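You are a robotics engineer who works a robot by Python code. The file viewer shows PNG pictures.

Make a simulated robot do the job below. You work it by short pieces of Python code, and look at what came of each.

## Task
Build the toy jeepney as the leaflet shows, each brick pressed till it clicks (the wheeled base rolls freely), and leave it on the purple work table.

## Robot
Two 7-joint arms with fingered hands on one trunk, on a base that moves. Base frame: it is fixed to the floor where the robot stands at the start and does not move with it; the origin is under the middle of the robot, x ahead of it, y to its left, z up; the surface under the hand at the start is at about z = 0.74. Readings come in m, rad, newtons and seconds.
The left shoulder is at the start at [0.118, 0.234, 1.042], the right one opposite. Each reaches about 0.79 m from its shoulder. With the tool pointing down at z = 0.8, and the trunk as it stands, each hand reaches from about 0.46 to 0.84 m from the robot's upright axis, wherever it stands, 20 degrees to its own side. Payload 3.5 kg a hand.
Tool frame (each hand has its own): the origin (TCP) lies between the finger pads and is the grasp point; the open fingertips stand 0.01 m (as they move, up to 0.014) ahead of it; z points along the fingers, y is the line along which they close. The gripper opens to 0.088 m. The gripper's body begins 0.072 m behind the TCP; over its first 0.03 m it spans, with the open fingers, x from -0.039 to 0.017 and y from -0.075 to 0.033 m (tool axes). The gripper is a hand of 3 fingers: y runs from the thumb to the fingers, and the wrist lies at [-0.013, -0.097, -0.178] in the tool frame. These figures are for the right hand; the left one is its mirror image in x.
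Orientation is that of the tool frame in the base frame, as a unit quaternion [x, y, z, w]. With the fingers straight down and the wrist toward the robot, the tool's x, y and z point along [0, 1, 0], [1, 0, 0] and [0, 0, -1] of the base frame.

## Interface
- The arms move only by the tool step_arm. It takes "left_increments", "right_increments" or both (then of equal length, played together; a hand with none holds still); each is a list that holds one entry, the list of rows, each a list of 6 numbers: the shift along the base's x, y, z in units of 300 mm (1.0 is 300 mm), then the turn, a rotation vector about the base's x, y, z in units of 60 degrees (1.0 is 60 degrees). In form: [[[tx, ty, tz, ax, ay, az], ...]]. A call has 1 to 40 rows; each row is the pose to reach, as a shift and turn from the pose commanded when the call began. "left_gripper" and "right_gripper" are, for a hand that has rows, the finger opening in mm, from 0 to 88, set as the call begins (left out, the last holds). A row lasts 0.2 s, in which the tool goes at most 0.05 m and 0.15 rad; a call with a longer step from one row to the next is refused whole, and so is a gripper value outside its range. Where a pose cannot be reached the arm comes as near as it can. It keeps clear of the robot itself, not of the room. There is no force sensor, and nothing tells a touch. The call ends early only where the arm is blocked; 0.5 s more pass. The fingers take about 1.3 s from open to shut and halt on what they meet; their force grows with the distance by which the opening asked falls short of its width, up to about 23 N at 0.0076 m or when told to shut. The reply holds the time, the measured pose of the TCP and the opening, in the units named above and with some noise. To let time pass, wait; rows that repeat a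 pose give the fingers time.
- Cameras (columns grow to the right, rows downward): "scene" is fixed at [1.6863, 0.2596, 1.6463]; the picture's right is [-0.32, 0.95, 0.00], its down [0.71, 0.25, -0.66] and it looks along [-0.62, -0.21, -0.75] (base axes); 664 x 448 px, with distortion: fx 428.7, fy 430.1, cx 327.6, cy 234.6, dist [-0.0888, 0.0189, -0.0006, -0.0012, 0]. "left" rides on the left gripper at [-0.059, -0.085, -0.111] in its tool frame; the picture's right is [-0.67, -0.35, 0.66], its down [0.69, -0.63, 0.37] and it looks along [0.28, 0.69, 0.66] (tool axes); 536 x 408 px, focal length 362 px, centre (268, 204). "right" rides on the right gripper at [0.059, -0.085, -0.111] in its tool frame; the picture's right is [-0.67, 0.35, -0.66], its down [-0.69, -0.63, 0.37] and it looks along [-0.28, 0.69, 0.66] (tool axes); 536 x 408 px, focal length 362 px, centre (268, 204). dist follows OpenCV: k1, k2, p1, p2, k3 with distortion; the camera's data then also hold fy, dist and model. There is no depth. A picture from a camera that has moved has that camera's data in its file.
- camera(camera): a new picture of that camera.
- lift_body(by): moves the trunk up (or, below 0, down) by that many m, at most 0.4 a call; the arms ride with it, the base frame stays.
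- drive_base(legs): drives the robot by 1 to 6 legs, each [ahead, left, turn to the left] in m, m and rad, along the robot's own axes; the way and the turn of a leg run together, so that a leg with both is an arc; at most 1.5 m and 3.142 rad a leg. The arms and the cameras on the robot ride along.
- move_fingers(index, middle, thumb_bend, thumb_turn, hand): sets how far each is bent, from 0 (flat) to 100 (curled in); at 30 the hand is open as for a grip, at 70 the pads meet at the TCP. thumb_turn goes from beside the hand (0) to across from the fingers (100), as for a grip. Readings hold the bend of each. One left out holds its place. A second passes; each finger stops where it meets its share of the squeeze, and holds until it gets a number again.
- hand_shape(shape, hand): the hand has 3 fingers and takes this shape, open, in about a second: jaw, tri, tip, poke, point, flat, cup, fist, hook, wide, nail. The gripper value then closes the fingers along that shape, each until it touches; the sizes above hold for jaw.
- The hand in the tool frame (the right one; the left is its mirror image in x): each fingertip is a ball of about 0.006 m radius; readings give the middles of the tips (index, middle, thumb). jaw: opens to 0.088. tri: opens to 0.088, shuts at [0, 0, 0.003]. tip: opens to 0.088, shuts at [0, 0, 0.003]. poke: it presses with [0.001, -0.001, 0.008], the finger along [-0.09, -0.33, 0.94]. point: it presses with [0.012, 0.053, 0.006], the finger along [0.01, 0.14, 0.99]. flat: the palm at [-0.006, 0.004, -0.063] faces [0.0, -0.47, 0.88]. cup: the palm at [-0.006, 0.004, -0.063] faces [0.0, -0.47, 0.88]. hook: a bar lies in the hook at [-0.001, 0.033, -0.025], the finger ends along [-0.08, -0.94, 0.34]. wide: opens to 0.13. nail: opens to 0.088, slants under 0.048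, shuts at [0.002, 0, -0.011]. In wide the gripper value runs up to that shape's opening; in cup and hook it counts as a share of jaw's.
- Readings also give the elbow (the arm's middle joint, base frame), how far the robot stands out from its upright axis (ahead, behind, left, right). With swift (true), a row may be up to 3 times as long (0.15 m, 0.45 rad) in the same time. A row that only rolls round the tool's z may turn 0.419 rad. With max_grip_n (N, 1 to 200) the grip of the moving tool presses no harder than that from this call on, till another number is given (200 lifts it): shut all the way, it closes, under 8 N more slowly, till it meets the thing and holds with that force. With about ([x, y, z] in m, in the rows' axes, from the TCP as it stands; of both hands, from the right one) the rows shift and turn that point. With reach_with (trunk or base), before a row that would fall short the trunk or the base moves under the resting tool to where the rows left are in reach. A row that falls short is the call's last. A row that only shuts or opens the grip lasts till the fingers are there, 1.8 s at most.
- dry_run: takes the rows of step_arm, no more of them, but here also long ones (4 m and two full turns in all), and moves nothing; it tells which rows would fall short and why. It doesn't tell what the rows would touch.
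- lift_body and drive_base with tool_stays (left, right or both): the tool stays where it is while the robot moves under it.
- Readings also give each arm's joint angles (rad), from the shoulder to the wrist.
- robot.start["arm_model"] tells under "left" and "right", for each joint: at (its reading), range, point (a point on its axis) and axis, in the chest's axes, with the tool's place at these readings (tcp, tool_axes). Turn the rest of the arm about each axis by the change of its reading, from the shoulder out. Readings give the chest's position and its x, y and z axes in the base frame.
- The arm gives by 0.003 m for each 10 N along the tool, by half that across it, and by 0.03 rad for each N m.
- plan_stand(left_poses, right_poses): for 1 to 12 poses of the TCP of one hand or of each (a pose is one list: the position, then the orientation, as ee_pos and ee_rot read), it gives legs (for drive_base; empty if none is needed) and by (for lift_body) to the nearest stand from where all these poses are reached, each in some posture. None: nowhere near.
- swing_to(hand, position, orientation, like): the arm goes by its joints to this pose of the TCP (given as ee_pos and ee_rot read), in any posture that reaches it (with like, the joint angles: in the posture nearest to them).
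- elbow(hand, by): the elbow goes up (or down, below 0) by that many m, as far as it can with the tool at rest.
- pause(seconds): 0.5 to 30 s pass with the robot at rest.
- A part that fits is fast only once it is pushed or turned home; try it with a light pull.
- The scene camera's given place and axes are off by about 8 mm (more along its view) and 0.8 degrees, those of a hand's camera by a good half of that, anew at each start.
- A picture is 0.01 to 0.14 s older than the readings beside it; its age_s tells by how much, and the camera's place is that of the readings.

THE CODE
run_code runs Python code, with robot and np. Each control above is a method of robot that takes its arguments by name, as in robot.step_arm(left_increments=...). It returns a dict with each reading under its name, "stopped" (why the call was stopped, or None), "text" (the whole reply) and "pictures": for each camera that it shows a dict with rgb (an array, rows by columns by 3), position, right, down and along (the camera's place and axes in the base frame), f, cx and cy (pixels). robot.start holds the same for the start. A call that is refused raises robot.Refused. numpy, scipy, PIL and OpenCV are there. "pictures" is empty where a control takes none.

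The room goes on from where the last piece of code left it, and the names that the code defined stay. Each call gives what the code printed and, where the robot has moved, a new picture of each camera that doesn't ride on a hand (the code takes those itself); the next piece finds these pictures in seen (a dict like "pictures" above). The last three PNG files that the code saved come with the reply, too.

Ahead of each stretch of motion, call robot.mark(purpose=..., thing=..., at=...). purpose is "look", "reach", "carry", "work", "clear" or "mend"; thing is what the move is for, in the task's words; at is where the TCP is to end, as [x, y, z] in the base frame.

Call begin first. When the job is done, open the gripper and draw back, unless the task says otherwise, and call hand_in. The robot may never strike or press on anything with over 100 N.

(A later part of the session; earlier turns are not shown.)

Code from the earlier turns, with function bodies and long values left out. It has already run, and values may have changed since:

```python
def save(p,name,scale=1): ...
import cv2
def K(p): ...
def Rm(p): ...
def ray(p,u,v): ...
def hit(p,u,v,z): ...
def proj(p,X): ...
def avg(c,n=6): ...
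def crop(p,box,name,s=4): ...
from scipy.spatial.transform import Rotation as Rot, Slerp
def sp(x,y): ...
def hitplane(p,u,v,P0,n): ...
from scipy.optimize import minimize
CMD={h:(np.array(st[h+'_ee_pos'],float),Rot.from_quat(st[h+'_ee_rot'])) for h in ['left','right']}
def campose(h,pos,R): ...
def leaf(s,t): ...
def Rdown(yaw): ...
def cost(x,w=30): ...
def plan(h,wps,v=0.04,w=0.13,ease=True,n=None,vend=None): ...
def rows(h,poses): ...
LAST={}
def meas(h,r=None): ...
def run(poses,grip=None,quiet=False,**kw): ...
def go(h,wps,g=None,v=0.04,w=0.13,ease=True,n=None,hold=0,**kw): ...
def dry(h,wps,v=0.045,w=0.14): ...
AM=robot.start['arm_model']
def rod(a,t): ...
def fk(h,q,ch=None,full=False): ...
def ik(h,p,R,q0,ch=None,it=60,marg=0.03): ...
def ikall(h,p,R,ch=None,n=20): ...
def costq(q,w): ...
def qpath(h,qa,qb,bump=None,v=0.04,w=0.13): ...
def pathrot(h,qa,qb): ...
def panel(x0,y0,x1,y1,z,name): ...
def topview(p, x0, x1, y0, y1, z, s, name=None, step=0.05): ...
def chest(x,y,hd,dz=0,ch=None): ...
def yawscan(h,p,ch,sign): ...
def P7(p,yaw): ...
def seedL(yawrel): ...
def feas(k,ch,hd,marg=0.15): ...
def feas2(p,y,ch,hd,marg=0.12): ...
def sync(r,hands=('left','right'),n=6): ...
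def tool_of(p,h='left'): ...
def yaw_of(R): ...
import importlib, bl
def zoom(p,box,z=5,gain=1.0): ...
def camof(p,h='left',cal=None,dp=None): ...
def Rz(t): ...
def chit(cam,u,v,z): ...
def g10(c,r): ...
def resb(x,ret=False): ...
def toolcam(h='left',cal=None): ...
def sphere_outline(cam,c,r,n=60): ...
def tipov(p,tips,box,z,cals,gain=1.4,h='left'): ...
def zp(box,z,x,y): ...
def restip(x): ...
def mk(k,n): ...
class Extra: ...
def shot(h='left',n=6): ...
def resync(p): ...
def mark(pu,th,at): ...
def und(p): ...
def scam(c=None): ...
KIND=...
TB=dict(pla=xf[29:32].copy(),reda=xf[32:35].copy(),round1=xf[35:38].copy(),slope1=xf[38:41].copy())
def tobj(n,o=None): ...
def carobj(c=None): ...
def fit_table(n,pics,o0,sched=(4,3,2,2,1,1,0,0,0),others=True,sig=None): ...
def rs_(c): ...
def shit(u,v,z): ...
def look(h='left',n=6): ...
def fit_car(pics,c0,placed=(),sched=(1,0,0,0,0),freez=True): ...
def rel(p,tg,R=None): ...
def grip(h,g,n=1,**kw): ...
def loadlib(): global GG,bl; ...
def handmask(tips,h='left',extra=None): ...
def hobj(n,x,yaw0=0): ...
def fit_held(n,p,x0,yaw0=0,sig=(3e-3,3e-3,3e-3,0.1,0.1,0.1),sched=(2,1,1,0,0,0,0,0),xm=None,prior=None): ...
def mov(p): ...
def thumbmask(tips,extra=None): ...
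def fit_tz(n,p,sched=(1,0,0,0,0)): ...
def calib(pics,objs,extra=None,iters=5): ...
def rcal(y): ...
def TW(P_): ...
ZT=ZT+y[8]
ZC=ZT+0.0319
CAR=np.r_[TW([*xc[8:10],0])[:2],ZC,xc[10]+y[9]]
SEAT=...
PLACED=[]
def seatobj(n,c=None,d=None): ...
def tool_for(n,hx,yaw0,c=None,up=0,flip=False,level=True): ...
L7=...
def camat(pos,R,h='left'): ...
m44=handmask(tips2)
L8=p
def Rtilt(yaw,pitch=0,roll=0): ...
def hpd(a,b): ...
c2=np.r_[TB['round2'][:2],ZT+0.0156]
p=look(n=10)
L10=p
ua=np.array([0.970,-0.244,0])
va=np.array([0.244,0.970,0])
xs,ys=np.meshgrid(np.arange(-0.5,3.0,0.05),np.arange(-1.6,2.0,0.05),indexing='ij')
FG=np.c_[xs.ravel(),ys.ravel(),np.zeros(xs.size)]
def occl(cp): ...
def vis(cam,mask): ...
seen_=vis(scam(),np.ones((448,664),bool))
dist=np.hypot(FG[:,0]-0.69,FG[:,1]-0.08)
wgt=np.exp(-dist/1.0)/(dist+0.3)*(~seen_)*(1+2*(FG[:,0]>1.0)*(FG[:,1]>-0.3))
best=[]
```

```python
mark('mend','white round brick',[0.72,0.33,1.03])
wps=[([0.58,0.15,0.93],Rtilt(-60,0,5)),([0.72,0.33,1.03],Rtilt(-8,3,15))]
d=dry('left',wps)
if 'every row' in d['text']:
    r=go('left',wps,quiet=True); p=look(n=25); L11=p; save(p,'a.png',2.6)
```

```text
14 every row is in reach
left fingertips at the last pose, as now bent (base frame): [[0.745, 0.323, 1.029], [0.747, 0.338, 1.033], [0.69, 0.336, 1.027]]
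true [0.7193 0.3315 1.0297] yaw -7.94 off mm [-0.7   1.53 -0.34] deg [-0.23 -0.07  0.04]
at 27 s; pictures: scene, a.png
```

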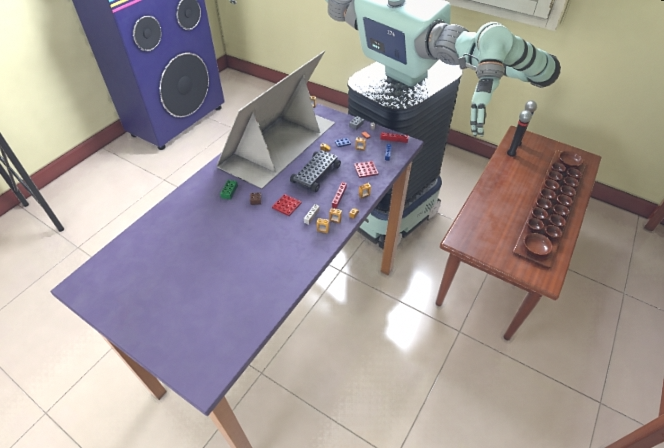

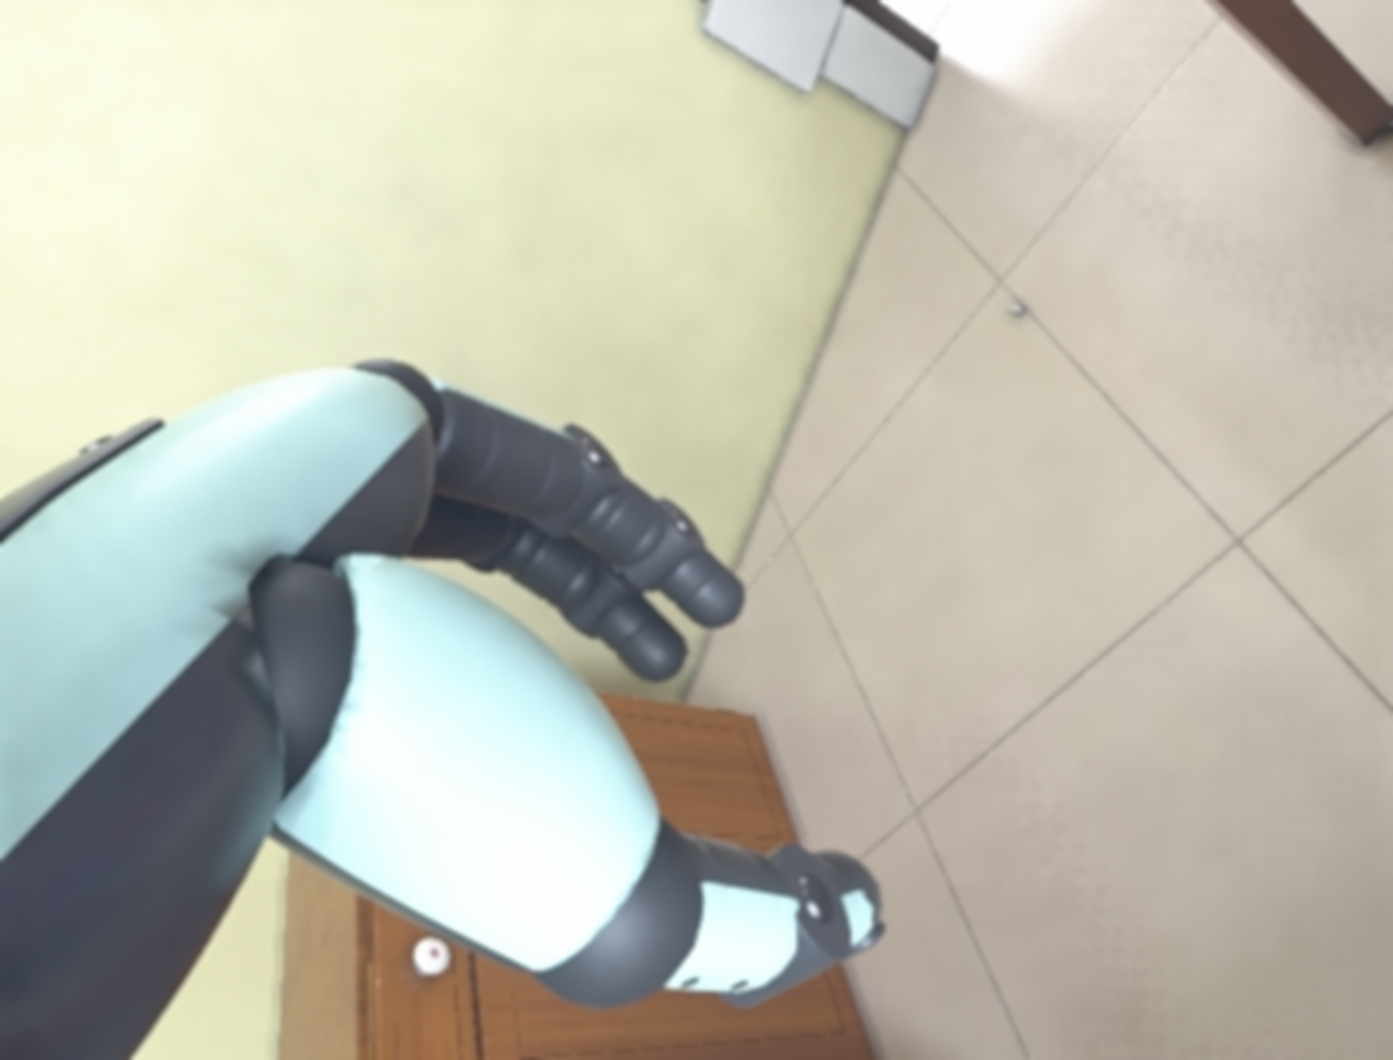

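```python
cam=camof(L11); LOST=chit(cam,1015/2.6-0.3,310/2.6-0.3,0.008); print(LOST)
for n,(u,v) in dict(wall1=(910,130),wall2=(690,700),dr1=(757,716),dr2=(878,1060),leg=(1368,143),arch=(938,48)).items(): print(n,chit(cam,u/2.6,v/2.6,0))
bl.tile([zoom(L11,(375,104,405,134),16)],'a.png')
# longest shoulder-to-TCP distance
for h in ('left','right'):
    lo,hi=AM[h]['range'].T
    rr=minimize(lambda q:fk(h,q)[0][2],np.array([0,0,0,0.1,0,0.1,0.]),bounds=list(zip(lo,hi))); print(h,rr.x.round(2),fk(h,rr.x)[0],fk(h,rr.x)[1][:,2])
print(LAST['r']['text'])
```

```text
[1.766  0.2428 0.008 ]
wall1 [2.269  0.0426 0.    ]
wall2 [1.9883 1.2247 0.    ]
dr1 [1.7915 1.0979 0.    ]
dr2 [1.2028 1.2443 0.    ]
leg [ 1.4208 -0.0974  0.    ]
arch [ 2.3164 -0.1091  0.    ]
left [ 0.2   0.01  0.01  0.19 -0.2   0.07 -0.31] [0.0991 0.24   0.2357] [-0.3879  0.2851 -0.8766]
right [ 0.2   0.01  0.01  0.19 -0.2   0.07 -0.31] [ 0.0991 -0.2404  0.2357] [-0.3872 -0.2861 -0.8765]
clock: 27.0
left_ee_pos: [0.7172, 0.3309, 1.0302]
left_ee_rot: [0.746, 0.652, 0.115, -0.065]
left_grip_width: 0.0427
left_shape: jaw
left_bend: [50.0, 50.0, 51.0, 100.0]
left_fingertips: [[-0.0064, 0.0288, 0.0027], [0.0101, 0.0282, 0.0034], [0.0002, -0.0283, 0.003]]
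left_joint angles: [-0.372, 1.576, 1.183, 1.939, 1.864, -1.937, 1.082]
left_elbow: [0.4179, 0.481, 1.0634]
right_ee_pos: [0.1687, -0.6012, 1.0768]
right_ee_rot: [0.79, 0.023, 0.371, -0.488]
right_grip_width: 0.0878
right_shape: jaw
right_bend: [30.0, 30.0, 30.0, 97.0]
right_fingertips: [[0.0047, 0.0484, 0.0022], [-0.0092, 0.0503, 0.0033], [0.0002, -0.0498, 0.0008]]
right_joint angles: [1.607, 2.321, -1.442, 1.37, -0.96, 1.887, -2.972]
right_elbow: [-0.1011, -0.4275, 1.151]
left joints allow a turn about the tool's z of: [1.396, -1.222]
trunk travel left (down, up): [-0.125, 0.33]
robot x, y, heading: [0.096, 0.0384, -0.48]
stands out: [0.472, 0.248, 0.603, 0.739]
chest position: [0.1462, 0.0128, 1.038]
chest axes: [[0.8514, -0.4412, -0.2837], [0.4602, 0.8878, 0.0002], [0.2518, -0.1308, 0.9589]]
at 27 s; pictures: a.png
```

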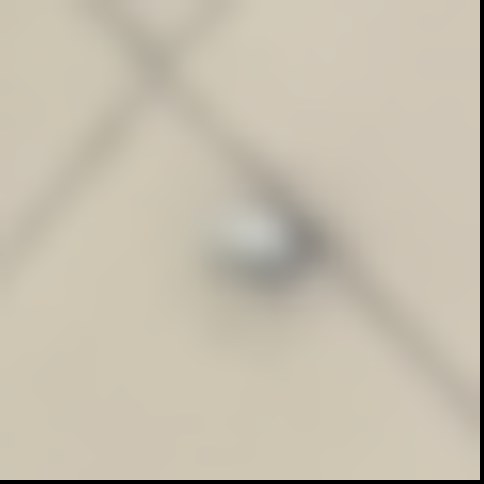

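```python
ims=[]
TB['screen']=np.array([0.335,-0.285,np.radians(68)])
print(chit(camof(L10),478/2,80/2,ZT+0.042),chit(camof(L10),428/2,96/2,ZT+0.042))
for n in ('round2','grey','tile','redb','bplate','screen'):
    o,sd,vs=fit_table(n,[L10],TB[n],(3,2,1,1,0,0,0)); print(n,o[:2],np.degrees(o[2]).round(1),((o-TB[n])[:2]*1e3).round(1)); TB[n]=o; ims.append(vs[0].show(o,5)[1])
bl.tile(ims,'a.png')
Rg=Rdown(-142); tg=np.r_[TB['round2'][:2],ZT+0.0156]-Rg.apply([0.0018,0.0,0])
wps=[([0.56,0.13,0.92],Rdown(-85)),(tg+[0.015,0.008,0.075],Rdown(-137)),(tg+[0,0,0.05],Rg)]
d=dry('left',wps+[(tg,Rg)])
```

```text
[ 0.3361 -0.2494  0.7816] [ 0.3468 -0.2964  0.7816]
round2 [ 0.4061 -0.0071] 0.3 [-0.3  2. ]
grey [ 0.4047 -0.0681] -17.2 [0.8 1.4]
tile [ 0.4557 -0.018 ] 52.2 [-1.2  1. ]
redb [0.4462 0.0815] 97.7 [-0.5  0.7]
bplate [ 0.5225 -0.082 ] 129.4 [-0.7  2.5]
screen [ 0.3317 -0.2829] 69.0 [-3.3  2.1]
19 every row is in reach
left fingertips at the last pose, as now bent (base frame): [[0.377, -0.017, 0.754], [0.387, -0.029, 0.754], [0.425, 0.013, 0.754]]
at 27 s; pictures: scene, a.png
```

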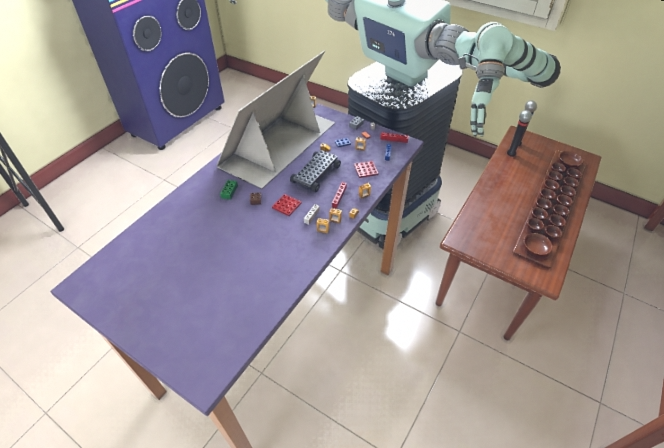

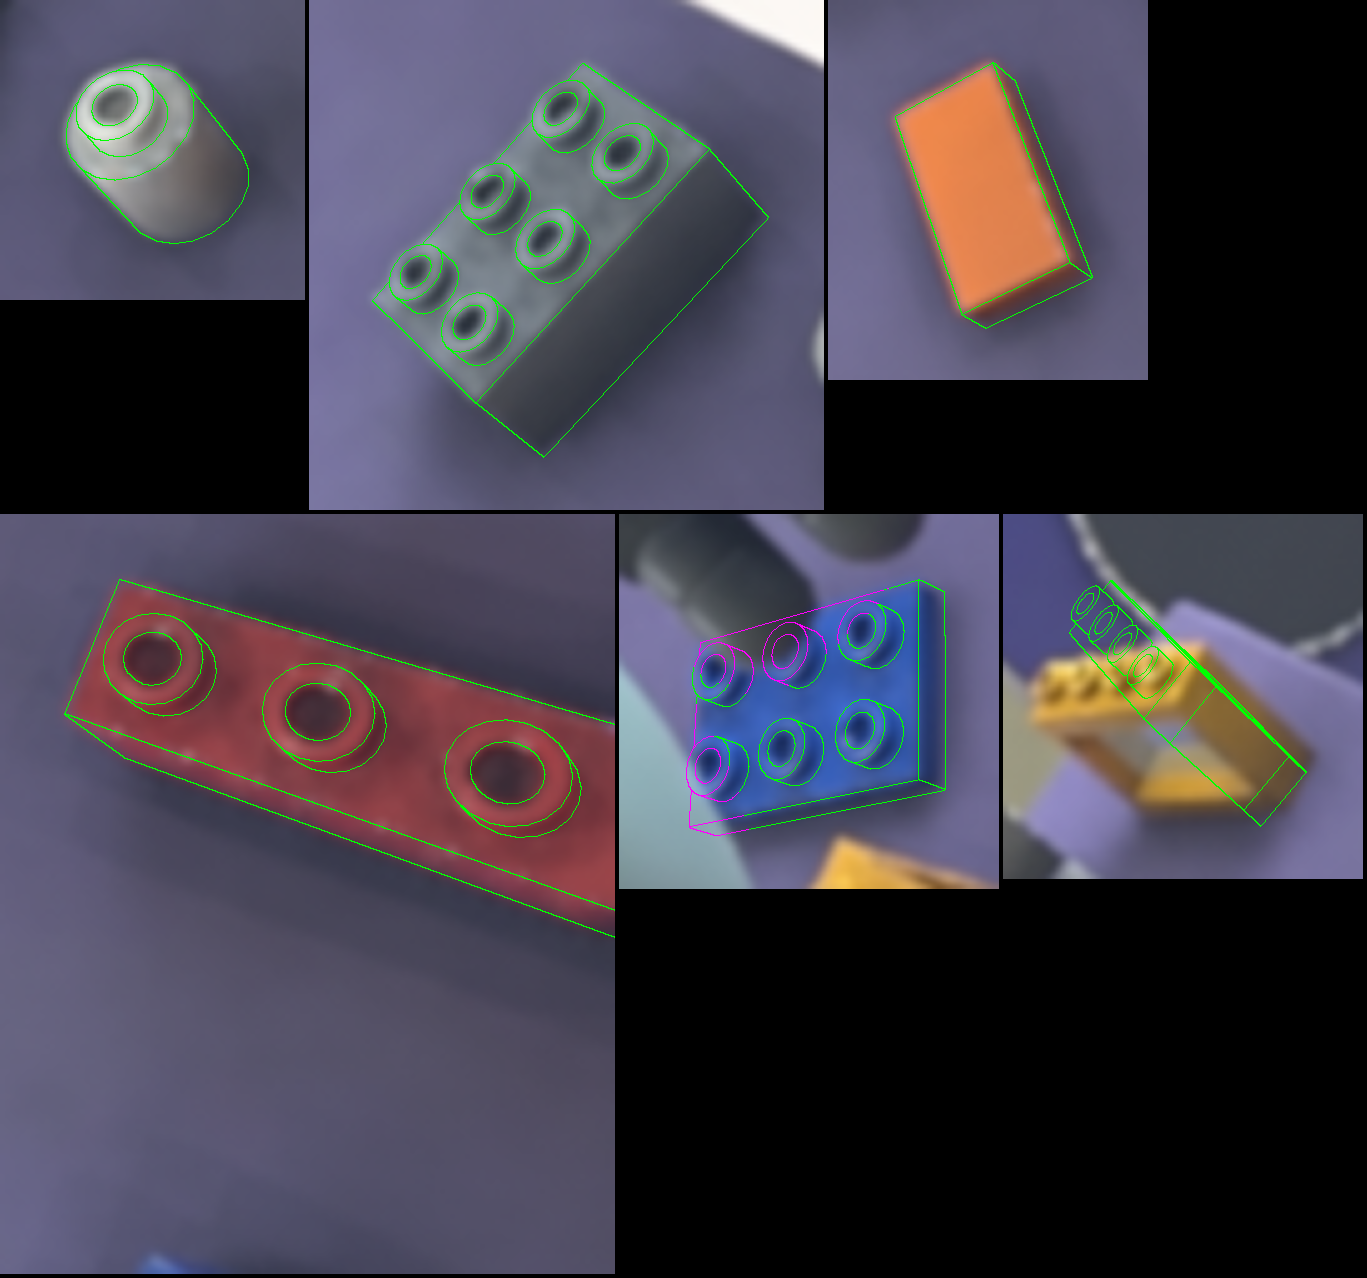

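```python
TB['screen']=fit_table('screen',[L10],[0.3415,-0.273,np.radians(103)],(2,1,0,0,0))[0]; print(TB['screen'])
mark('reach','white round brick',tg)
r=go('left',wps,g=40,quiet=True,hold=1); p=look(); L12=p
o,sd,vs=fit_table('round2',[p],TB['round2'],(3,2,1,0,0,0)); print(o,((o-TB['round2'])[:2]*1e3).round(1),vs[0].rms)
ims=[vs[0].show(o,4)[1]]
if np.linalg.norm((o-TB['round2'])[:2])<0.005:
    TB['round2']=o; tg=np.r_[o[:2],ZT+0.0156]-Rg.apply([0.0018,0.0,0]); c,Rc=rel(p,tg,Rg)
    r=go('left',[(c+[0,0,0.025],Rc),(c,Rc)],v=0.022,quiet=True,hold=1); p=look(); L13=p
    o,sd,vs=fit_table('round2',[p],TB['round2'],(2,1,0,0,0)); print(o,'in tool',p['R'].inv().apply([*o[:2],ZT]-p['pos'])*1e3,r['left_fingertips'])
    ims.append(vs[0].show(o,4)[1])
bl.tile(ims+[zoom(p,(0,0,536,408),1)],'a.png')
```

```text
[ 0.3404 -0.2762  1.6694]
true [ 0.4042 -0.0066  0.8072] yaw -142.00 off mm [-0.84 -0.86  2.03] deg [0.29 0.44 0.  ]
[ 0.407  -0.0075  0.006 ] [ 0.9 -0.4] 17.501537803658408
true [ 0.4061 -0.0049  0.7522] yaw -141.99 off mm [-0.59  0.33 -0.95] deg [0.15 0.13 0.01]
[ 0.407  -0.0055  0.006 ] in tool [ 0.9344 -0.2981 12.6256] [[-0.0051, 0.0266, 0.003], [0.0085, 0.0253, 0.0028], [-0.0004, -0.0263, 0.0022]]
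at 33 s; pictures: scene, a.png
```

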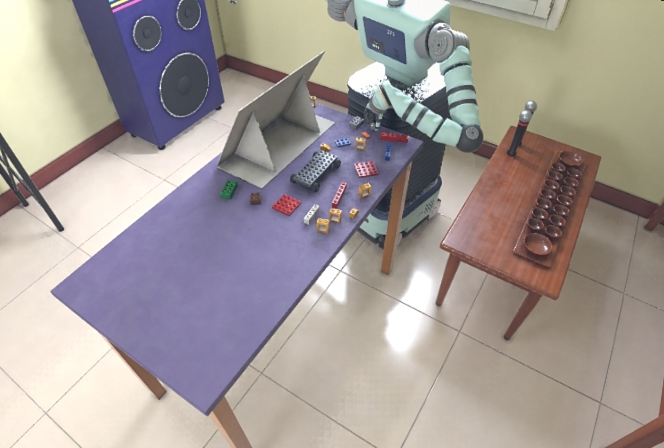

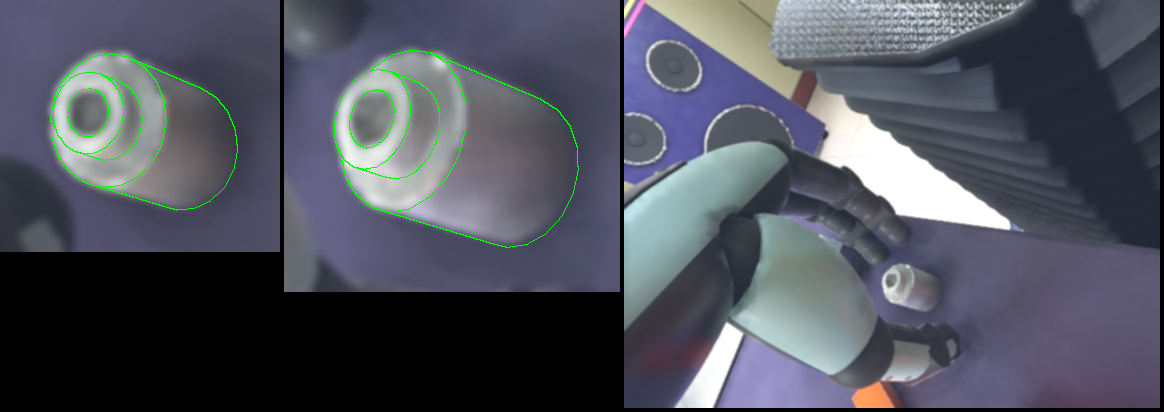

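```python
hx,v=fit_held('round2',L13,[0.001,0,0.013,0,0,0],sig=(3e-3,3e-3,3e-3,.005,.005,.1))
zb=hx[2]; dz=0.0152-zb; print(dz)
c=CMD['left'][0]+[0,0,np.clip(dz,0,0.003)]
r=go('left',[(c,None)],g=10,n=1,hold=4,quiet=True,max_grip_n=5); print(r['left_grip_width'],r['left_fingertips'],r['clock'])
p=look(); L14=p
hx,v=fit_held('round2',p,[0.0015,0,0.0152,0,0,0],sig=(3e-3,3e-3,5e-4,.1,.1,.1))
bl.tile([*v.show(hx,6,1.3)],'a.png')
```

```text
held round2 [ 1.71  0.99 14.18] deg [-0.2 -0.   0. ] sd [0.28 0.35 0.46] [0.3 0.2 0. ] rms 19.5
0.001015299318106731
0.0148 [[-0.0052, 0.0112, 0.0029], [0.0085, 0.0108, 0.0032], [-0.0004, -0.0114, 0.0015]] 34.1
true [ 0.4065 -0.0048  0.7532] yaw -141.92 off mm [-0.2   0.42 -0.98] deg [0.27 0.1  0.08]
held round2 [ 1.83  1.9  15.34] deg [ 0.  -1.2  0. ] sd [0.37 0.49 0.38] [1.  0.8 0. ] rms 19.1
at 34 s; pictures: scene, a.png
```

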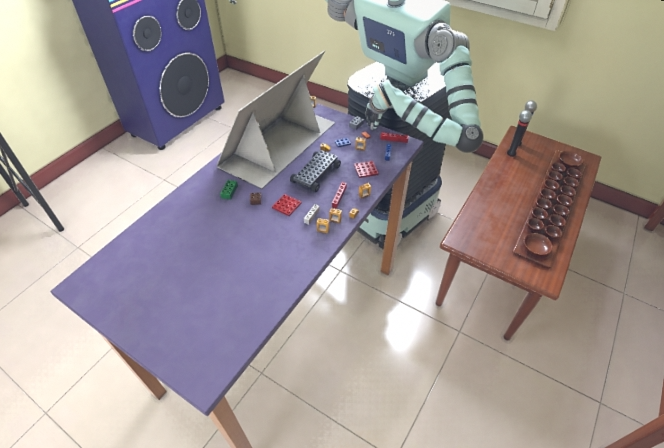

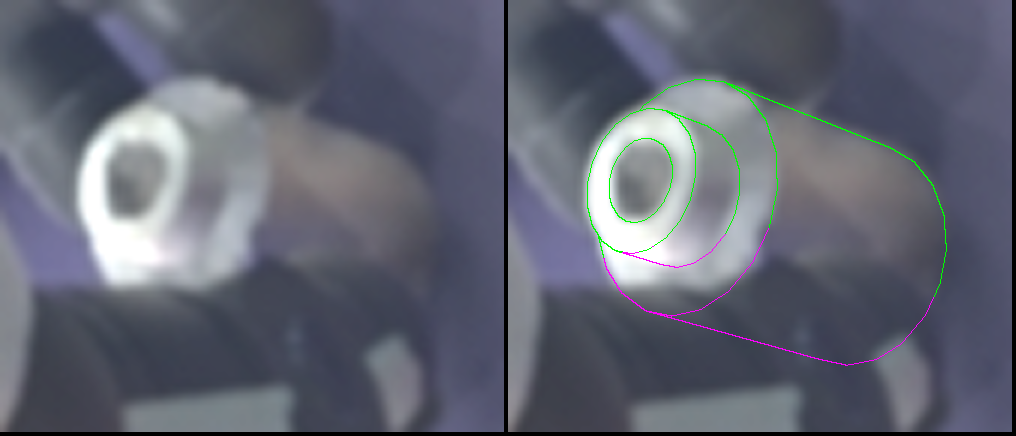

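```python
mark('carry','white round brick',[0.640,-0.077,0.787])
c0=CMD['left'][0]
r=go('left',[(c0+[0.003,0,0.018],None)],n=2,ease=False,quiet=True); print(r['left_grip_width'],r['left_fingertips'],r['clock'])
p=look(); L15=p
hx2,v=fit_held('round2',p,hx,sig=(3e-3,3e-3,1e-3,.1,.1,.1))
bl.tile([*v.show(hx2,5,1.3),zoom(p,(0,0,536,408),1)],'a.png')
```

```text
0.0148 [[-0.0052, 0.0112, 0.0029], [0.0085, 0.0108, 0.0032], [-0.0004, -0.0114, 0.0015]] 34.9
true [ 0.4069 -0.0041  0.7739] yaw -141.92 off mm [-2.82  1.15  1.67] deg [0.18 0.1  0.08]
held round2 [ 1.27  1.49 15.44] deg [ 2.1 -3.3  0. ] sd [0.35 0.46 0.43] [0.9 0.7 0. ] rms 18.8
at 35 s; pictures: scene, a.png
```

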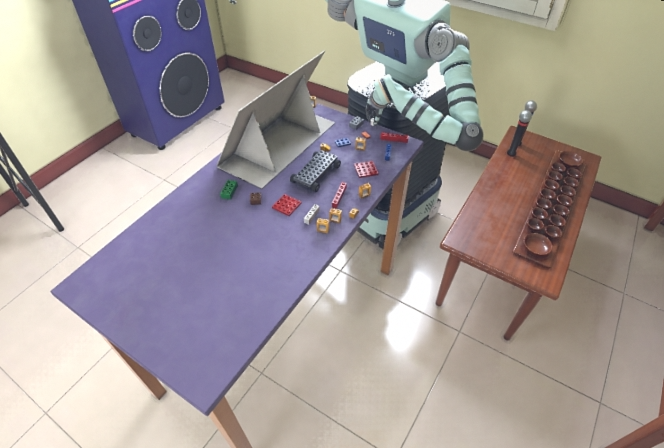

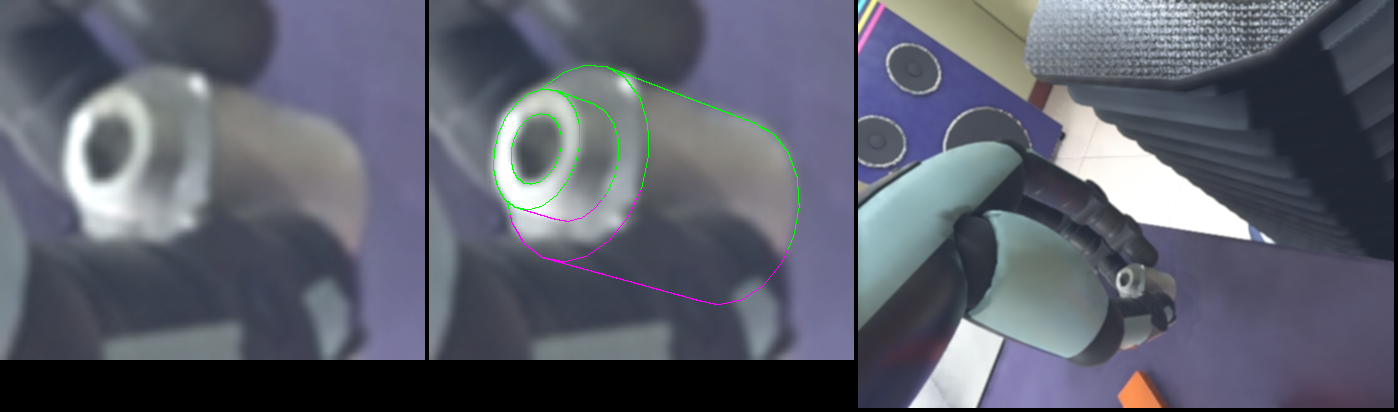

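```python
SEAT['round2'],SEAT['round1']=(0.072,0.024,0,0),(0.072,-0.024,0,0)
hx1=(hx+hx2)/2
pt,Rt=tool_for('round2',hx1,180,up=0.012); print(pt,yaw_of(Rt),Rt.apply([0,0,1]))
c0=CMD['left'][0]
wps=[(c0+[0.02,-0.008,0.035],Rdown(-139)),([0.54,-0.08,0.825],Rdown(-116)),(pt+[-0.012,0.005,0.016],Rt),(pt,Rt)]
d=dry('left',wps)
def carscene(c): return [carobj2(c)]+[seatobj(n,c) for n in PLACED]
def carobj2(c):
    Rc=Rz(c[3])
    if len(c)>4: Rc=Rc@cv2.Rodrigues(np.array([c[4],c[5],0.]))[0]
    return ('car','base',np.array(c[:3]),Rc)
def heldmask(p,n,hx,yaw0,d=7):
    lab=bl.render(toolcam('left'),[hobj(n,hx,yaw0)],(0,0,536,408),{},1); return cv2.dilate((lab>0).astype(np.uint8),np.ones((d,d),np.uint8))==0
def fit_car(p,c0,held=None,sched=(2,1,0,0,0,0),tilt=False,zsig=1.0e-3,only=None):
    cam=camof(p); m=handmask(p['tips'],'left',p.get('xm'))
    if held: m&=heldmask(p,*held)
    v=bl.View(p['rgb'],lambda x:(cam,carscene(x)),m,1.1,only=only)
    x0=np.r_[c0[:2],ZC,c0[3],0,0]
    o,sd=bl.solve([v],x0,[3e-4,3e-4,3e-4,0.005,0.005*tilt,0.005*tilt],(x0,np.array([1,1,zsig,1,.03,.03])),sched)
    print('car',(o[:3]*1e3).round(2),np.degrees(o[3:]).round(2),'sd',(sd[:3]*1e3).round(2),np.degrees(sd[3:]).round(2),'rms',round(v.rms,1)); return o,v
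def err(n,p,hx,yaw0,c,flip=False):
    """held part relative to its seat, in car axes"""
    _,_,ps,Rs=seatobj(n,c); _,_,ph,Rh=hobj(n,hx,yaw0); Rc=carobj2(c)[3]
    if flip: Rs=Rs@Rz(np.pi)
    e=Rc.T@(p['pos']+p['R'].apply(ph)-ps); a=Rc.T@cv2.Rodrigues(p['R'].as_matrix()@Rh@Rs.T)[0].ravel()
    print('off seat (car axes) mm',(e*1e3).round(2),'deg',np.degrees(a).round(1)); return e,a
if 'every row' in d['text']:
    r=go('left',wps,v=0.04,quiet=True,hold=1); p=look(); L16=p; print(r['left_grip_width'],r['left_fingertips'])
    hx3,v=fit_held('round2',p,hx1,sig=(3e-3,3e-3,3e-4,.1,.1,.1))
    c_,vc=fit_car(p,CAR,('round2',hx3,0)); err('round2',p,hx3,180,c_)
    bl.tile([*v.show(hx3,5,1.3),vc.show(c_,3,1.3)[1]],'a.png')
```

```text
[ 0.6289 -0.1214  0.7988] -102.39227286614307 [ 0.0346 -0.0268 -0.999 ]
7 every row is in reach
left fingertips at the last pose, as now bent (base frame): [[0.619, -0.13, 0.797], [0.633, -0.133, 0.798], [0.629, -0.108, 0.798]]
true [ 0.627  -0.1207  0.7993] yaw -102.48 off mm [-1.94  0.71  0.49] deg [-0.09  0.26 -0.09]
0.0104 [[-0.0048, 0.0098, 0.0047], [0.0095, 0.0102, 0.0036], [-0.0004, -0.0114, 0.0015]]
held round2 [ 2.1   0.92 15.54] deg [1.5 0.6 0. ] sd [0.13 0.2  0.25] [0.4 0.3 0. ] rms 19.7
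car [ 705.65 -115.39  771.6 ] [167.66   0.     0.  ] sd [0.11 0.13 0.2 ] [0.07 0.   0.  ] rms 18.6
off seat (car axes) mm [ 1.08 -0.73 12.26] deg [-0.3  2.7 -0.1]
at 37 s; pictures: scene, a.png
```

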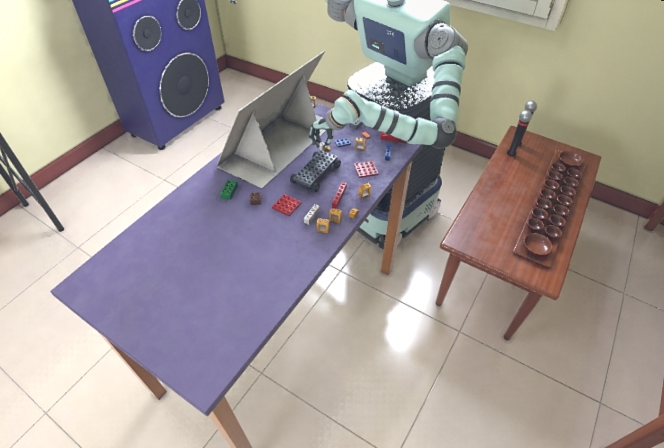

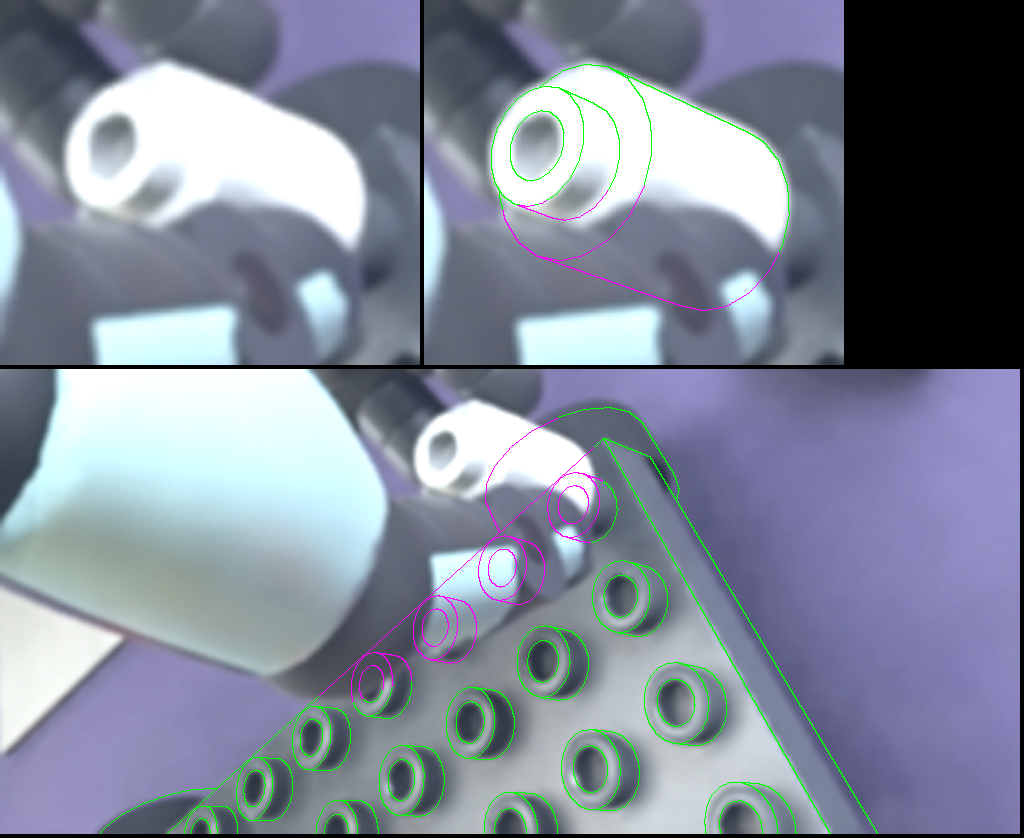

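```python
def aim(n,p,hx,yaw0,c,up,flip=False,rk=1.0):
    pt,Rt=tool_for(n,hx,yaw0,c,up,flip)
    dR=Rot.from_rotvec((Rt*p['R'].inv()).as_rotvec()*rk)
    if rk!=1:
        _,_,ps,_=seatobj(n,c); pt=ps+[0,0,up]-(dR*p['R']).apply(hx[:3])
    return pt-p['off'],dR*CMD['left'][1]
def measure(n,hx,yaw0,c,yh=None,zs=3e-4,flip=False,tilt=False,sched=(1,0,0,0,0),xm=None):
    p=look(); r=LAST['r']; print('w',r['left_grip_width'],(np.array(r['left_fingertips'])*1e3).round(1).tolist(),'t',r['clock'])
    h2,v=fit_held(n,p,hx,yaw0,sig=(3e-3,3e-3,zs,.1,.1,.1),sched=sched,xm=xm)
    c2,vc=fit_car(p,c,(n,h2,yaw0),sched=sched,tilt=tilt); e,a=err(n,p,h2,yaw0,c2,flip); p.update(hx=h2,car=c2,e=e,a=a,v=v,vc=vc); return p
cmd=aim('round2',L16,hx3,180,c_,0.0055,rk=0.8)
r=go('left',[cmd],n=2,ease=False,hold=1,quiet=True)
p=measure('round2',hx3*[1,1,1,1,1,1],180,c_)
```

```text
true [ 0.6301 -0.1224  0.7925] yaw -102.44 off mm [-0.32  0.03  0.42] deg [ 0.06  0.26 -0.16]
w 0.0117 [[-5.3, 10.4, 3.2], [9.5, 10.2, 3.6], [0.2, -12.6, 2.5]] t 38.3
held round2 [ 1.99  1.2  15.85] deg [ 0.8 -1.3  0. ] sd [0.12 0.18 0.23] [0.4 0.3 0. ] rms 20.3
car [ 706.74 -115.42  770.9 ] [167.69   0.     0.  ] sd [0.1  0.13 0.19] [0.07 0.   0.  ] rms 19.5
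off seat (car axes) mm [-0.52  0.73  5.82] deg [ 0.5 -1.4 -0.1]
at 38 s; pictures: scene
```

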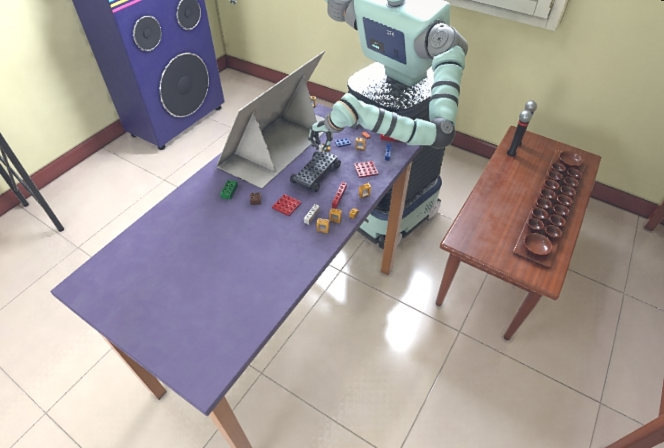

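```python
def measure(n,hx,yaw0,c,z0=None,zs=3e-4,flip=False,tilt=False,sched=(1,0,0,0,0),xm=None):
    p=look(); r=LAST['r']; print('w',r['left_grip_width'],(np.array(r['left_fingertips'])*1e3).round(1).tolist(),'t',r['clock'])
    pr=np.array(hx,float).copy()
    if z0 is not None: pr[2]=z0
    h2,v=fit_held(n,p,hx,yaw0,sig=(3e-3,3e-3,zs,.1,.1,.1),sched=sched,xm=xm,prior=pr)
    c2,vc=fit_car(p,c,(n,h2,yaw0),sched=sched,tilt=tilt); e,a=err(n,p,h2,yaw0,c2,flip); p.update(hx=h2,car=c2,e=e,a=a,v=v,vc=vc); return p
def cshift(d,c=None):
    c=CAR if c is None else c; return CMD['left'][0]+Rz(c[3])@np.array(d)
mark('work','white round brick',p['pos']-[0,0,0.006])
r=go('left',[(cshift([0.0003,-0.0004,-0.0055]),None)],n=2,ease=False,hold=1,quiet=True)
p=measure('round2',p['hx'],180,p['car'],z0=0.0153,zs=1e-3,tilt=True)
bl.tile([*p['v'].show(p['hx'],5),p['vc'].show(p['car'],3)[1]],'a.png')
```

```text
true [ 0.6289 -0.1224  0.7896] yaw -102.50 off mm [-1.26 -0.4   3.03] deg [-0.01  0.27 -0.23]
w 0.0116 [[-5.3, 10.4, 3.2], [8.9, 9.8, 3.2], [-0.2, -12.0, 2.0]] t 39.4
held round2 [ 3.18  1.92 16.28] deg [1.9 2.3 0. ] sd [0.19 0.25 0.39] [0.4 0.3 0. ] rms 22.4
car [ 706.38 -115.69  772.23] [167.44  -0.65  -0.15] sd [0.16 0.18 0.24] [0.07 0.29 0.19] rms 19.7
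off seat (car axes) mm [-0.98  1.67  1.28] deg [0.1 2.3 0.1]
at 39 s; pictures: scene, a.png
```

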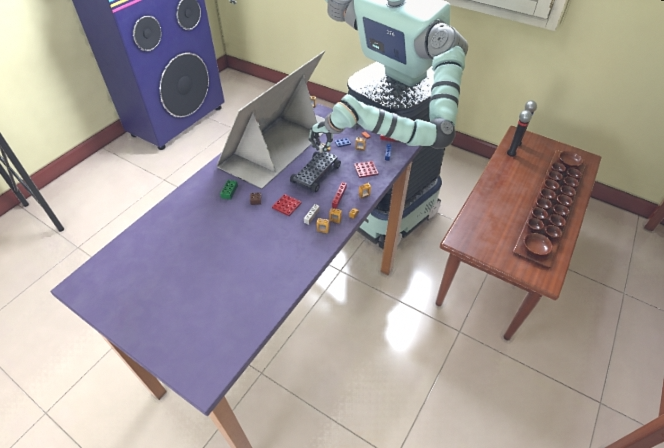

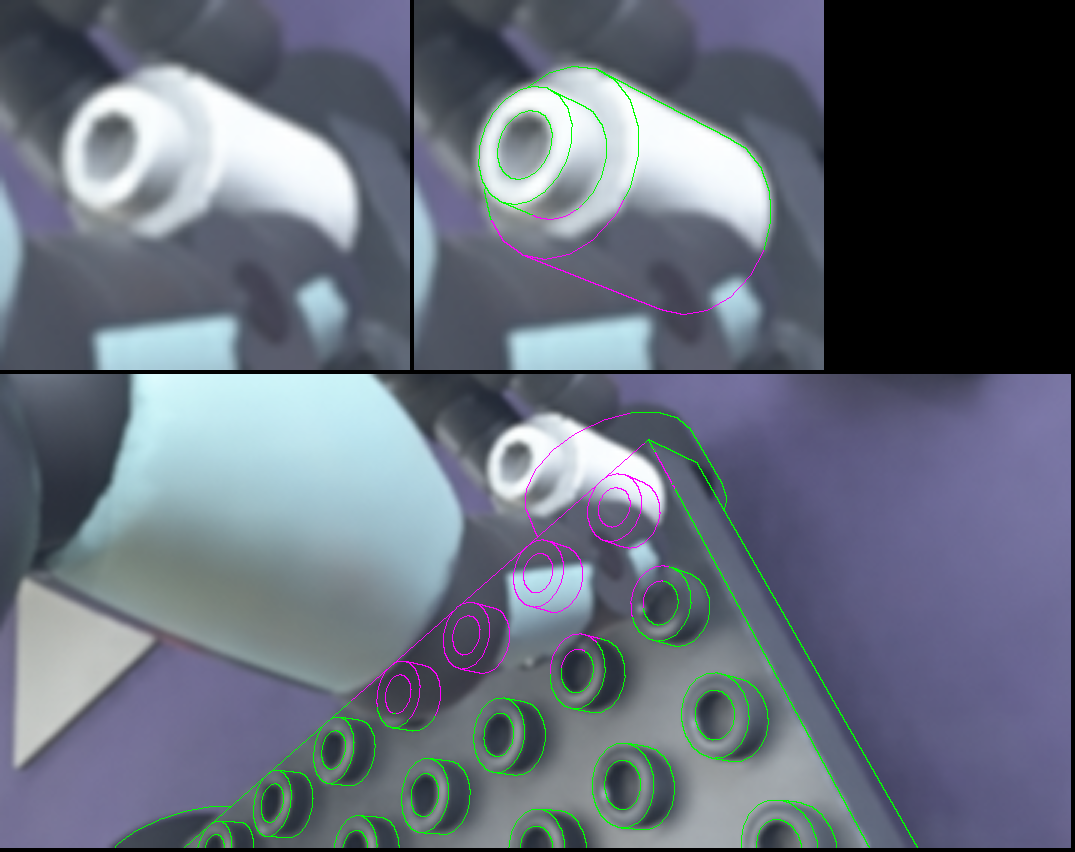

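```python
def fit_seat(n,p,c,d0=None,lat=2e-4,tl=0.03,held=True,sched=(2,1,0,0,0),show=False):
    cam=camof(p); others=[k for k in PLACED if k!=n]
    m=thumbmask(p['tips'],p.get('xm')) if held else handmask(p['tips'],'left',p.get('xm'))
    v=bl.View(p['rgb'],(lambda d:(cam,[seatobj(n,c,d)])) if held else (lambda d:(cam,[carobj2(c)]+[seatobj(k,c) for k in others]+[seatobj(n,c,d)])),m,1.1,only=[n])
    d,sd=bl.solve([v],np.zeros(6) if d0 is None else d0,[2e-4]*3+[0.01,0.01,0 if KIND[n]=='round' else 0.01],(np.zeros(6),np.array([lat,lat,0.01,tl,tl,tl])),sched)
    print('seat fit',n,(d[:3]*1e3).round(2),'deg',np.degrees(d[3:]).round(1),'rms',round(v.rms,1)); return d,v
fit_seat('round2',p,p['car'],[0,0,0.003,0,0,0])
r=go('left',[(cshift([0,0,-0.004]),None)],n=2,ease=False,hold=1,quiet=True)
p=measure('round2',p['hx'],180,p['car'],z0=0.0145,zs=1e-3,tilt=True)
d_,v=fit_seat('round2',p,p['car'],[0,0,0.001,0,0,0])
bl.tile([*v.show(d_,5),p['vc'].show(p['car'],3)[1]],'a.png')
```

```text
seat fit round2 [-0.12  0.1   3.17] deg [0.1 2.8 0. ] rms 24.2
true [ 0.6278 -0.1203  0.7855] yaw -102.48 off mm [-2.38  1.72  2.84] deg [ 0.05  0.25 -0.21]
w 0.0111 [[-5.3, 10.4, 3.2], [8.9, 9.8, 3.2], [-0.2, -12.0, 2.0]] t 40.1
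held round2 [ 2.75  2.06 15.47] deg [0.8 0.5 0. ] sd [0.18 0.24 0.36] [0.5 0.3 0. ] rms 22.3
car [ 705.92 -114.85  770.18] [167.52  -0.61   0.34] sd [0.17 0.18 0.24] [0.07 0.28 0.19] rms 20.2
off seat (car axes) mm [0.39 0.58 0.55] deg [1.1 0.  0. ]
seat fit round2 [0.32 0.26 0.52] deg [0.2 0.3 0. ] rms 23.3
at 40 s; pictures: scene, a.png
```

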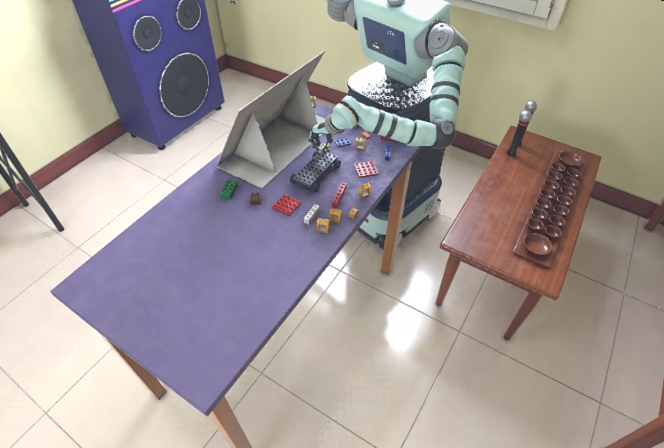

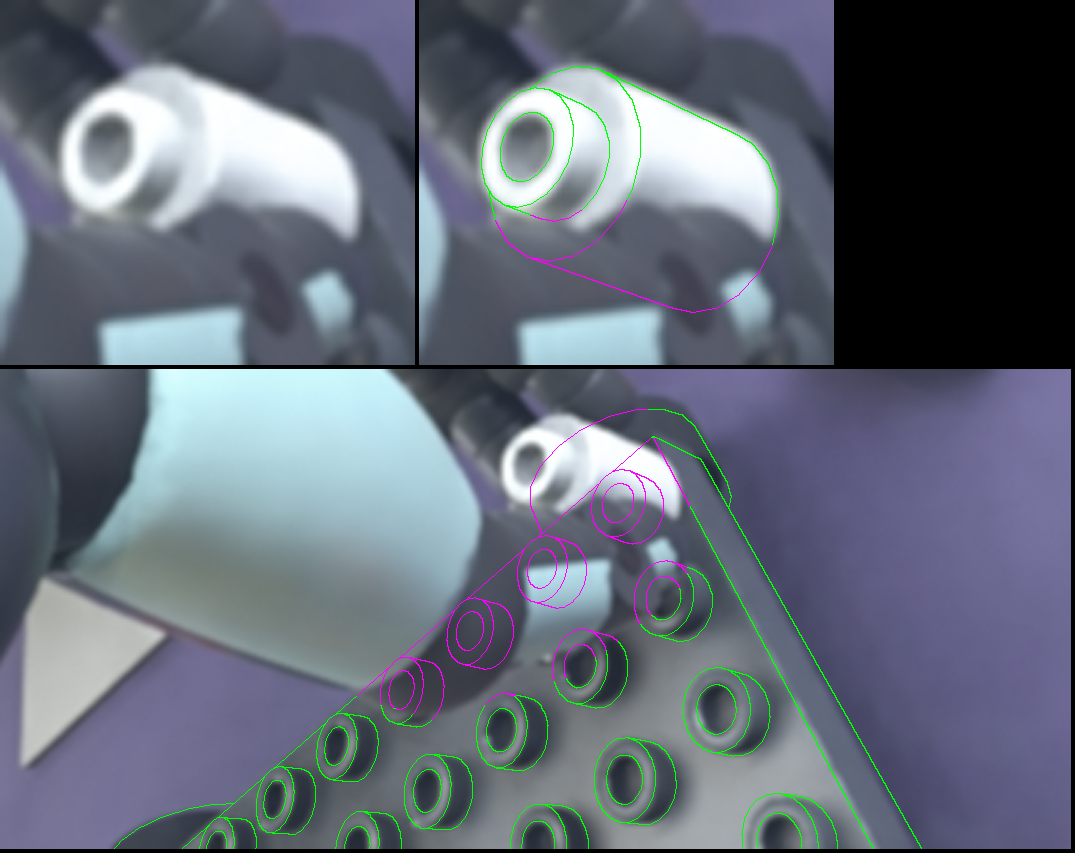

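```python
r=go('left',[(cshift([0,0,-0.002]),None)],n=1,ease=False,hold=1,quiet=True)
p=measure('round2',p['hx'],180,p['car'],z0=0.0145,zs=1e-3,tilt=True)
d_,v=fit_seat('round2',p,p['car'],[0,0,0.0,0,0,0]); im1=p['vc'].show(p['car'],2)[1]
r=go('left',[(cshift([0,0,0.0085]),None)],n=2,ease=False,hold=1,quiet=True)
p=measure('round2',p['hx'],180,p['car'],z0=0.0145,zs=1e-3,tilt=True,sched=(2,1,0,0,0,0))
d_,v=fit_seat('round2',p,p['car'],[0,0,0.001,0,0,0])
bl.tile([im1,p['vc'].show(p['car'],2)[1],*v.show(d_,5)],'a.png')
```

```text
true [ 0.6276 -0.1224  0.7844] yaw -102.49 off mm [-2.54 -0.46  3.77] deg [ 0.06  0.33 -0.21]
w 0.011 [[-5.3, 9.3, 2.8], [9.1, 9.4, 1.7], [-0.2, -12.0, 2.0]] t 41.1
held round2 [ 3.21  1.66 14.87] deg [1.  4.4 0. ] sd [0.15 0.3  0.39] [0.4 0.3 0. ] rms 26.1
car [ 706.22 -116.26  772.73] [167.64   0.14   3.02] sd [0.22 0.24 0.33] [0.1  0.46 0.31] rms 27.0
off seat (car axes) mm [0.36 0.86 0.56] deg [ 0.2  1.2 -0.1]
seat fit round2 [0.36 0.14 1.05] deg [-0.7  1.9  0. ] rms 27.4
true [ 0.6296 -0.1214  0.79  ] yaw -102.46 off mm [-0.58  0.59  0.85] deg [ 0.08  0.17 -0.18]
w 0.0096 [[-4.8, 10.6, 4.2], [8.9, 10.2, 4.2], [0.0, -13.0, 2.5]] t 42.2
held round2 [ 2.28  1.74 16.4 ] deg [ 0.9 -1.5  0. ] sd [0.15 0.32 0.37] [0.4 0.4 0. ] rms 23.6
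car [ 706.16 -114.89  773.09] [167.12  -0.54  -1.77] sd [0.16 0.17 0.24] [0.07 0.27 0.18] rms 19.4
off seat (car axes) mm [-1.1   1.5  -1.43] deg [0.9 0.3 0.4]
seat fit round2 [-0.2   0.01  0.27] deg [0.7 0.6 0. ] rms 25.4
at 42 s; pictures: scene, a.png
```

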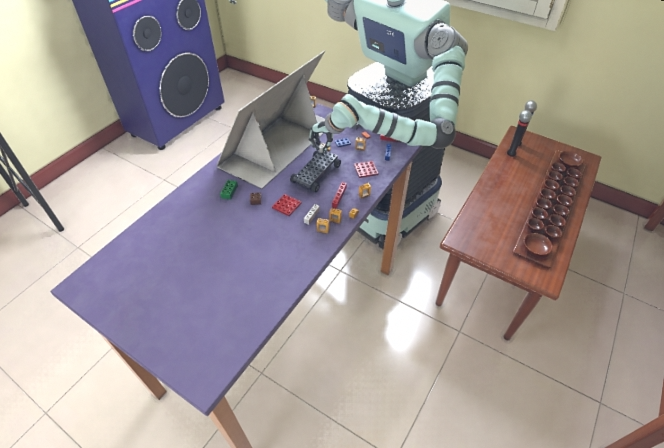

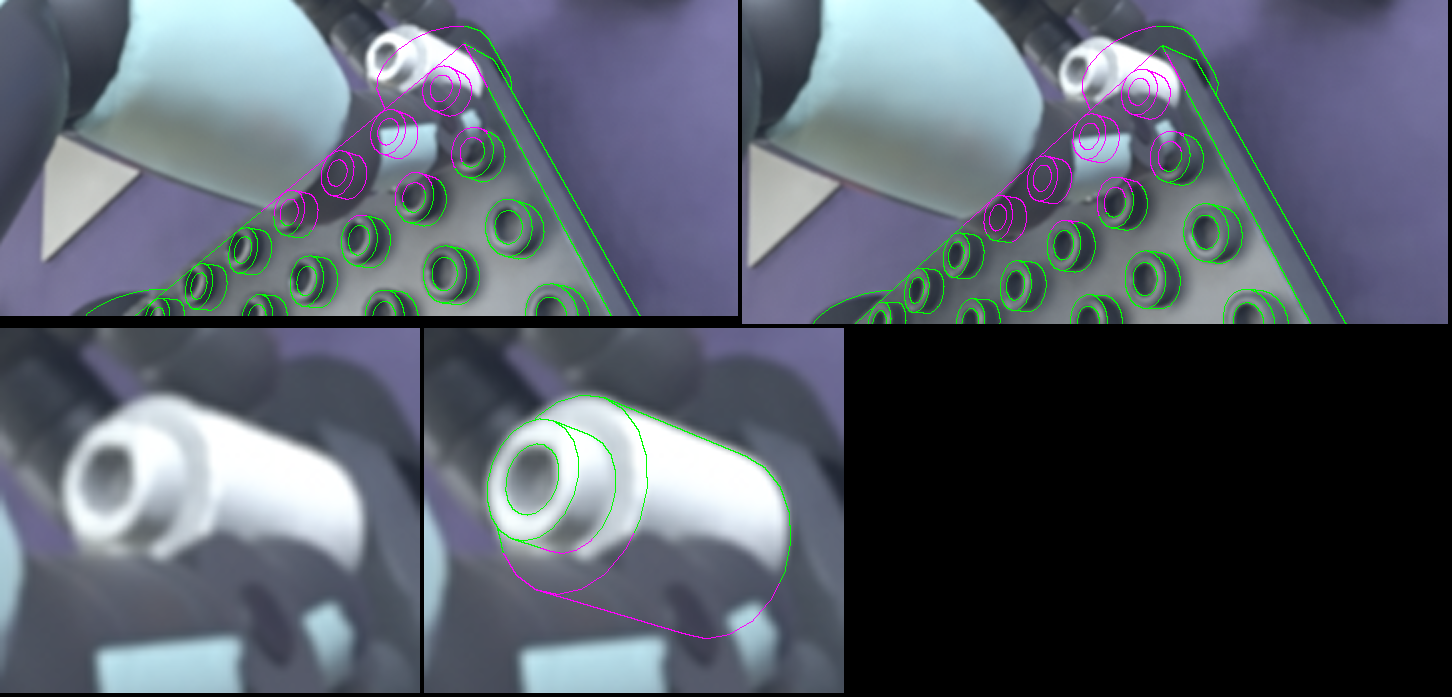

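```python
PLACED.append('round2')
mark('clear','white round brick',CMD['left'][0]+[0,0,0.03])
c0=CMD['left'][0].copy()
r=go('left',[(c0+[0,0,-0.0035],None)],n=1,ease=False,quiet=True)
ps=[CMD['left']]*2+plan('left',[(c0+[0,0,0.03],Rdown(-103))],v=0.02,ease=False)
r=run({'left':ps},{'left':34},quiet=True); p=look(); L17=p
c_,vc=fit_car(p,CAR,tilt=True); d_,v=fit_seat('round2',p,c_,held=False); CAR=np.r_[c_[:2],ZC,c_[3]]
def uv_(P_): return np.array([P_@ua,P_@va,P_[2]]).round(4)
for nm,p_,pts in (('L7',L7,[(878,157),(1072,28),(565,473),(630,0)]),('L8',L8,[(940,128),(1072,92),(510,378),(428,168)]),('L10',L10,[(567,285),(435,165),(366,260),(185,740)])):
    print(nm,[uv_(chit(camof(p_),u/2-.25,v/2-.25,ZT+0.003)).tolist() for u,v in pts])
bl.tile([v.show(d_,5)[1],zoom(p,(0,0,536,408),1.5),zoom(L10,(250,110,300,170),8),zoom(L7,(400,40,470,110),7)],'a.png')
```

```text
true [ 0.6295 -0.1224  0.8215] yaw -102.86 off mm [-0.63 -0.47  2.36] deg [-0.08  0.08  0.14]
car [ 706.94 -115.7   772.08] [167.2    0.12  -0.4 ] sd [0.09 0.12 0.2 ] [0.08 0.19 0.12] rms 21.0
seat fit round2 [-0.13  0.06  0.33] deg [0.8 0.7 0. ] rms 27.4
L7 [[0.5221, -0.0523, 0.7426], [0.4709, -0.0404, 0.7426], [0.6567, -0.0405, 0.7426], [0.5225, -0.2299, 0.7426]]
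L8 [[0.5236, -0.0503, 0.7426], [0.4916, -0.0383, 0.7426], [0.7088, -0.0393, 0.7426], [0.7743, -0.2294, 0.7426]]
L10 [[0.4394, -0.0373, 0.7426], [0.4377, -0.2257, 0.7426], [0.5158, -0.225, 0.7426], [0.7706, -0.0491, 0.7426]]
at 46 s; pictures: scene, a.png
```

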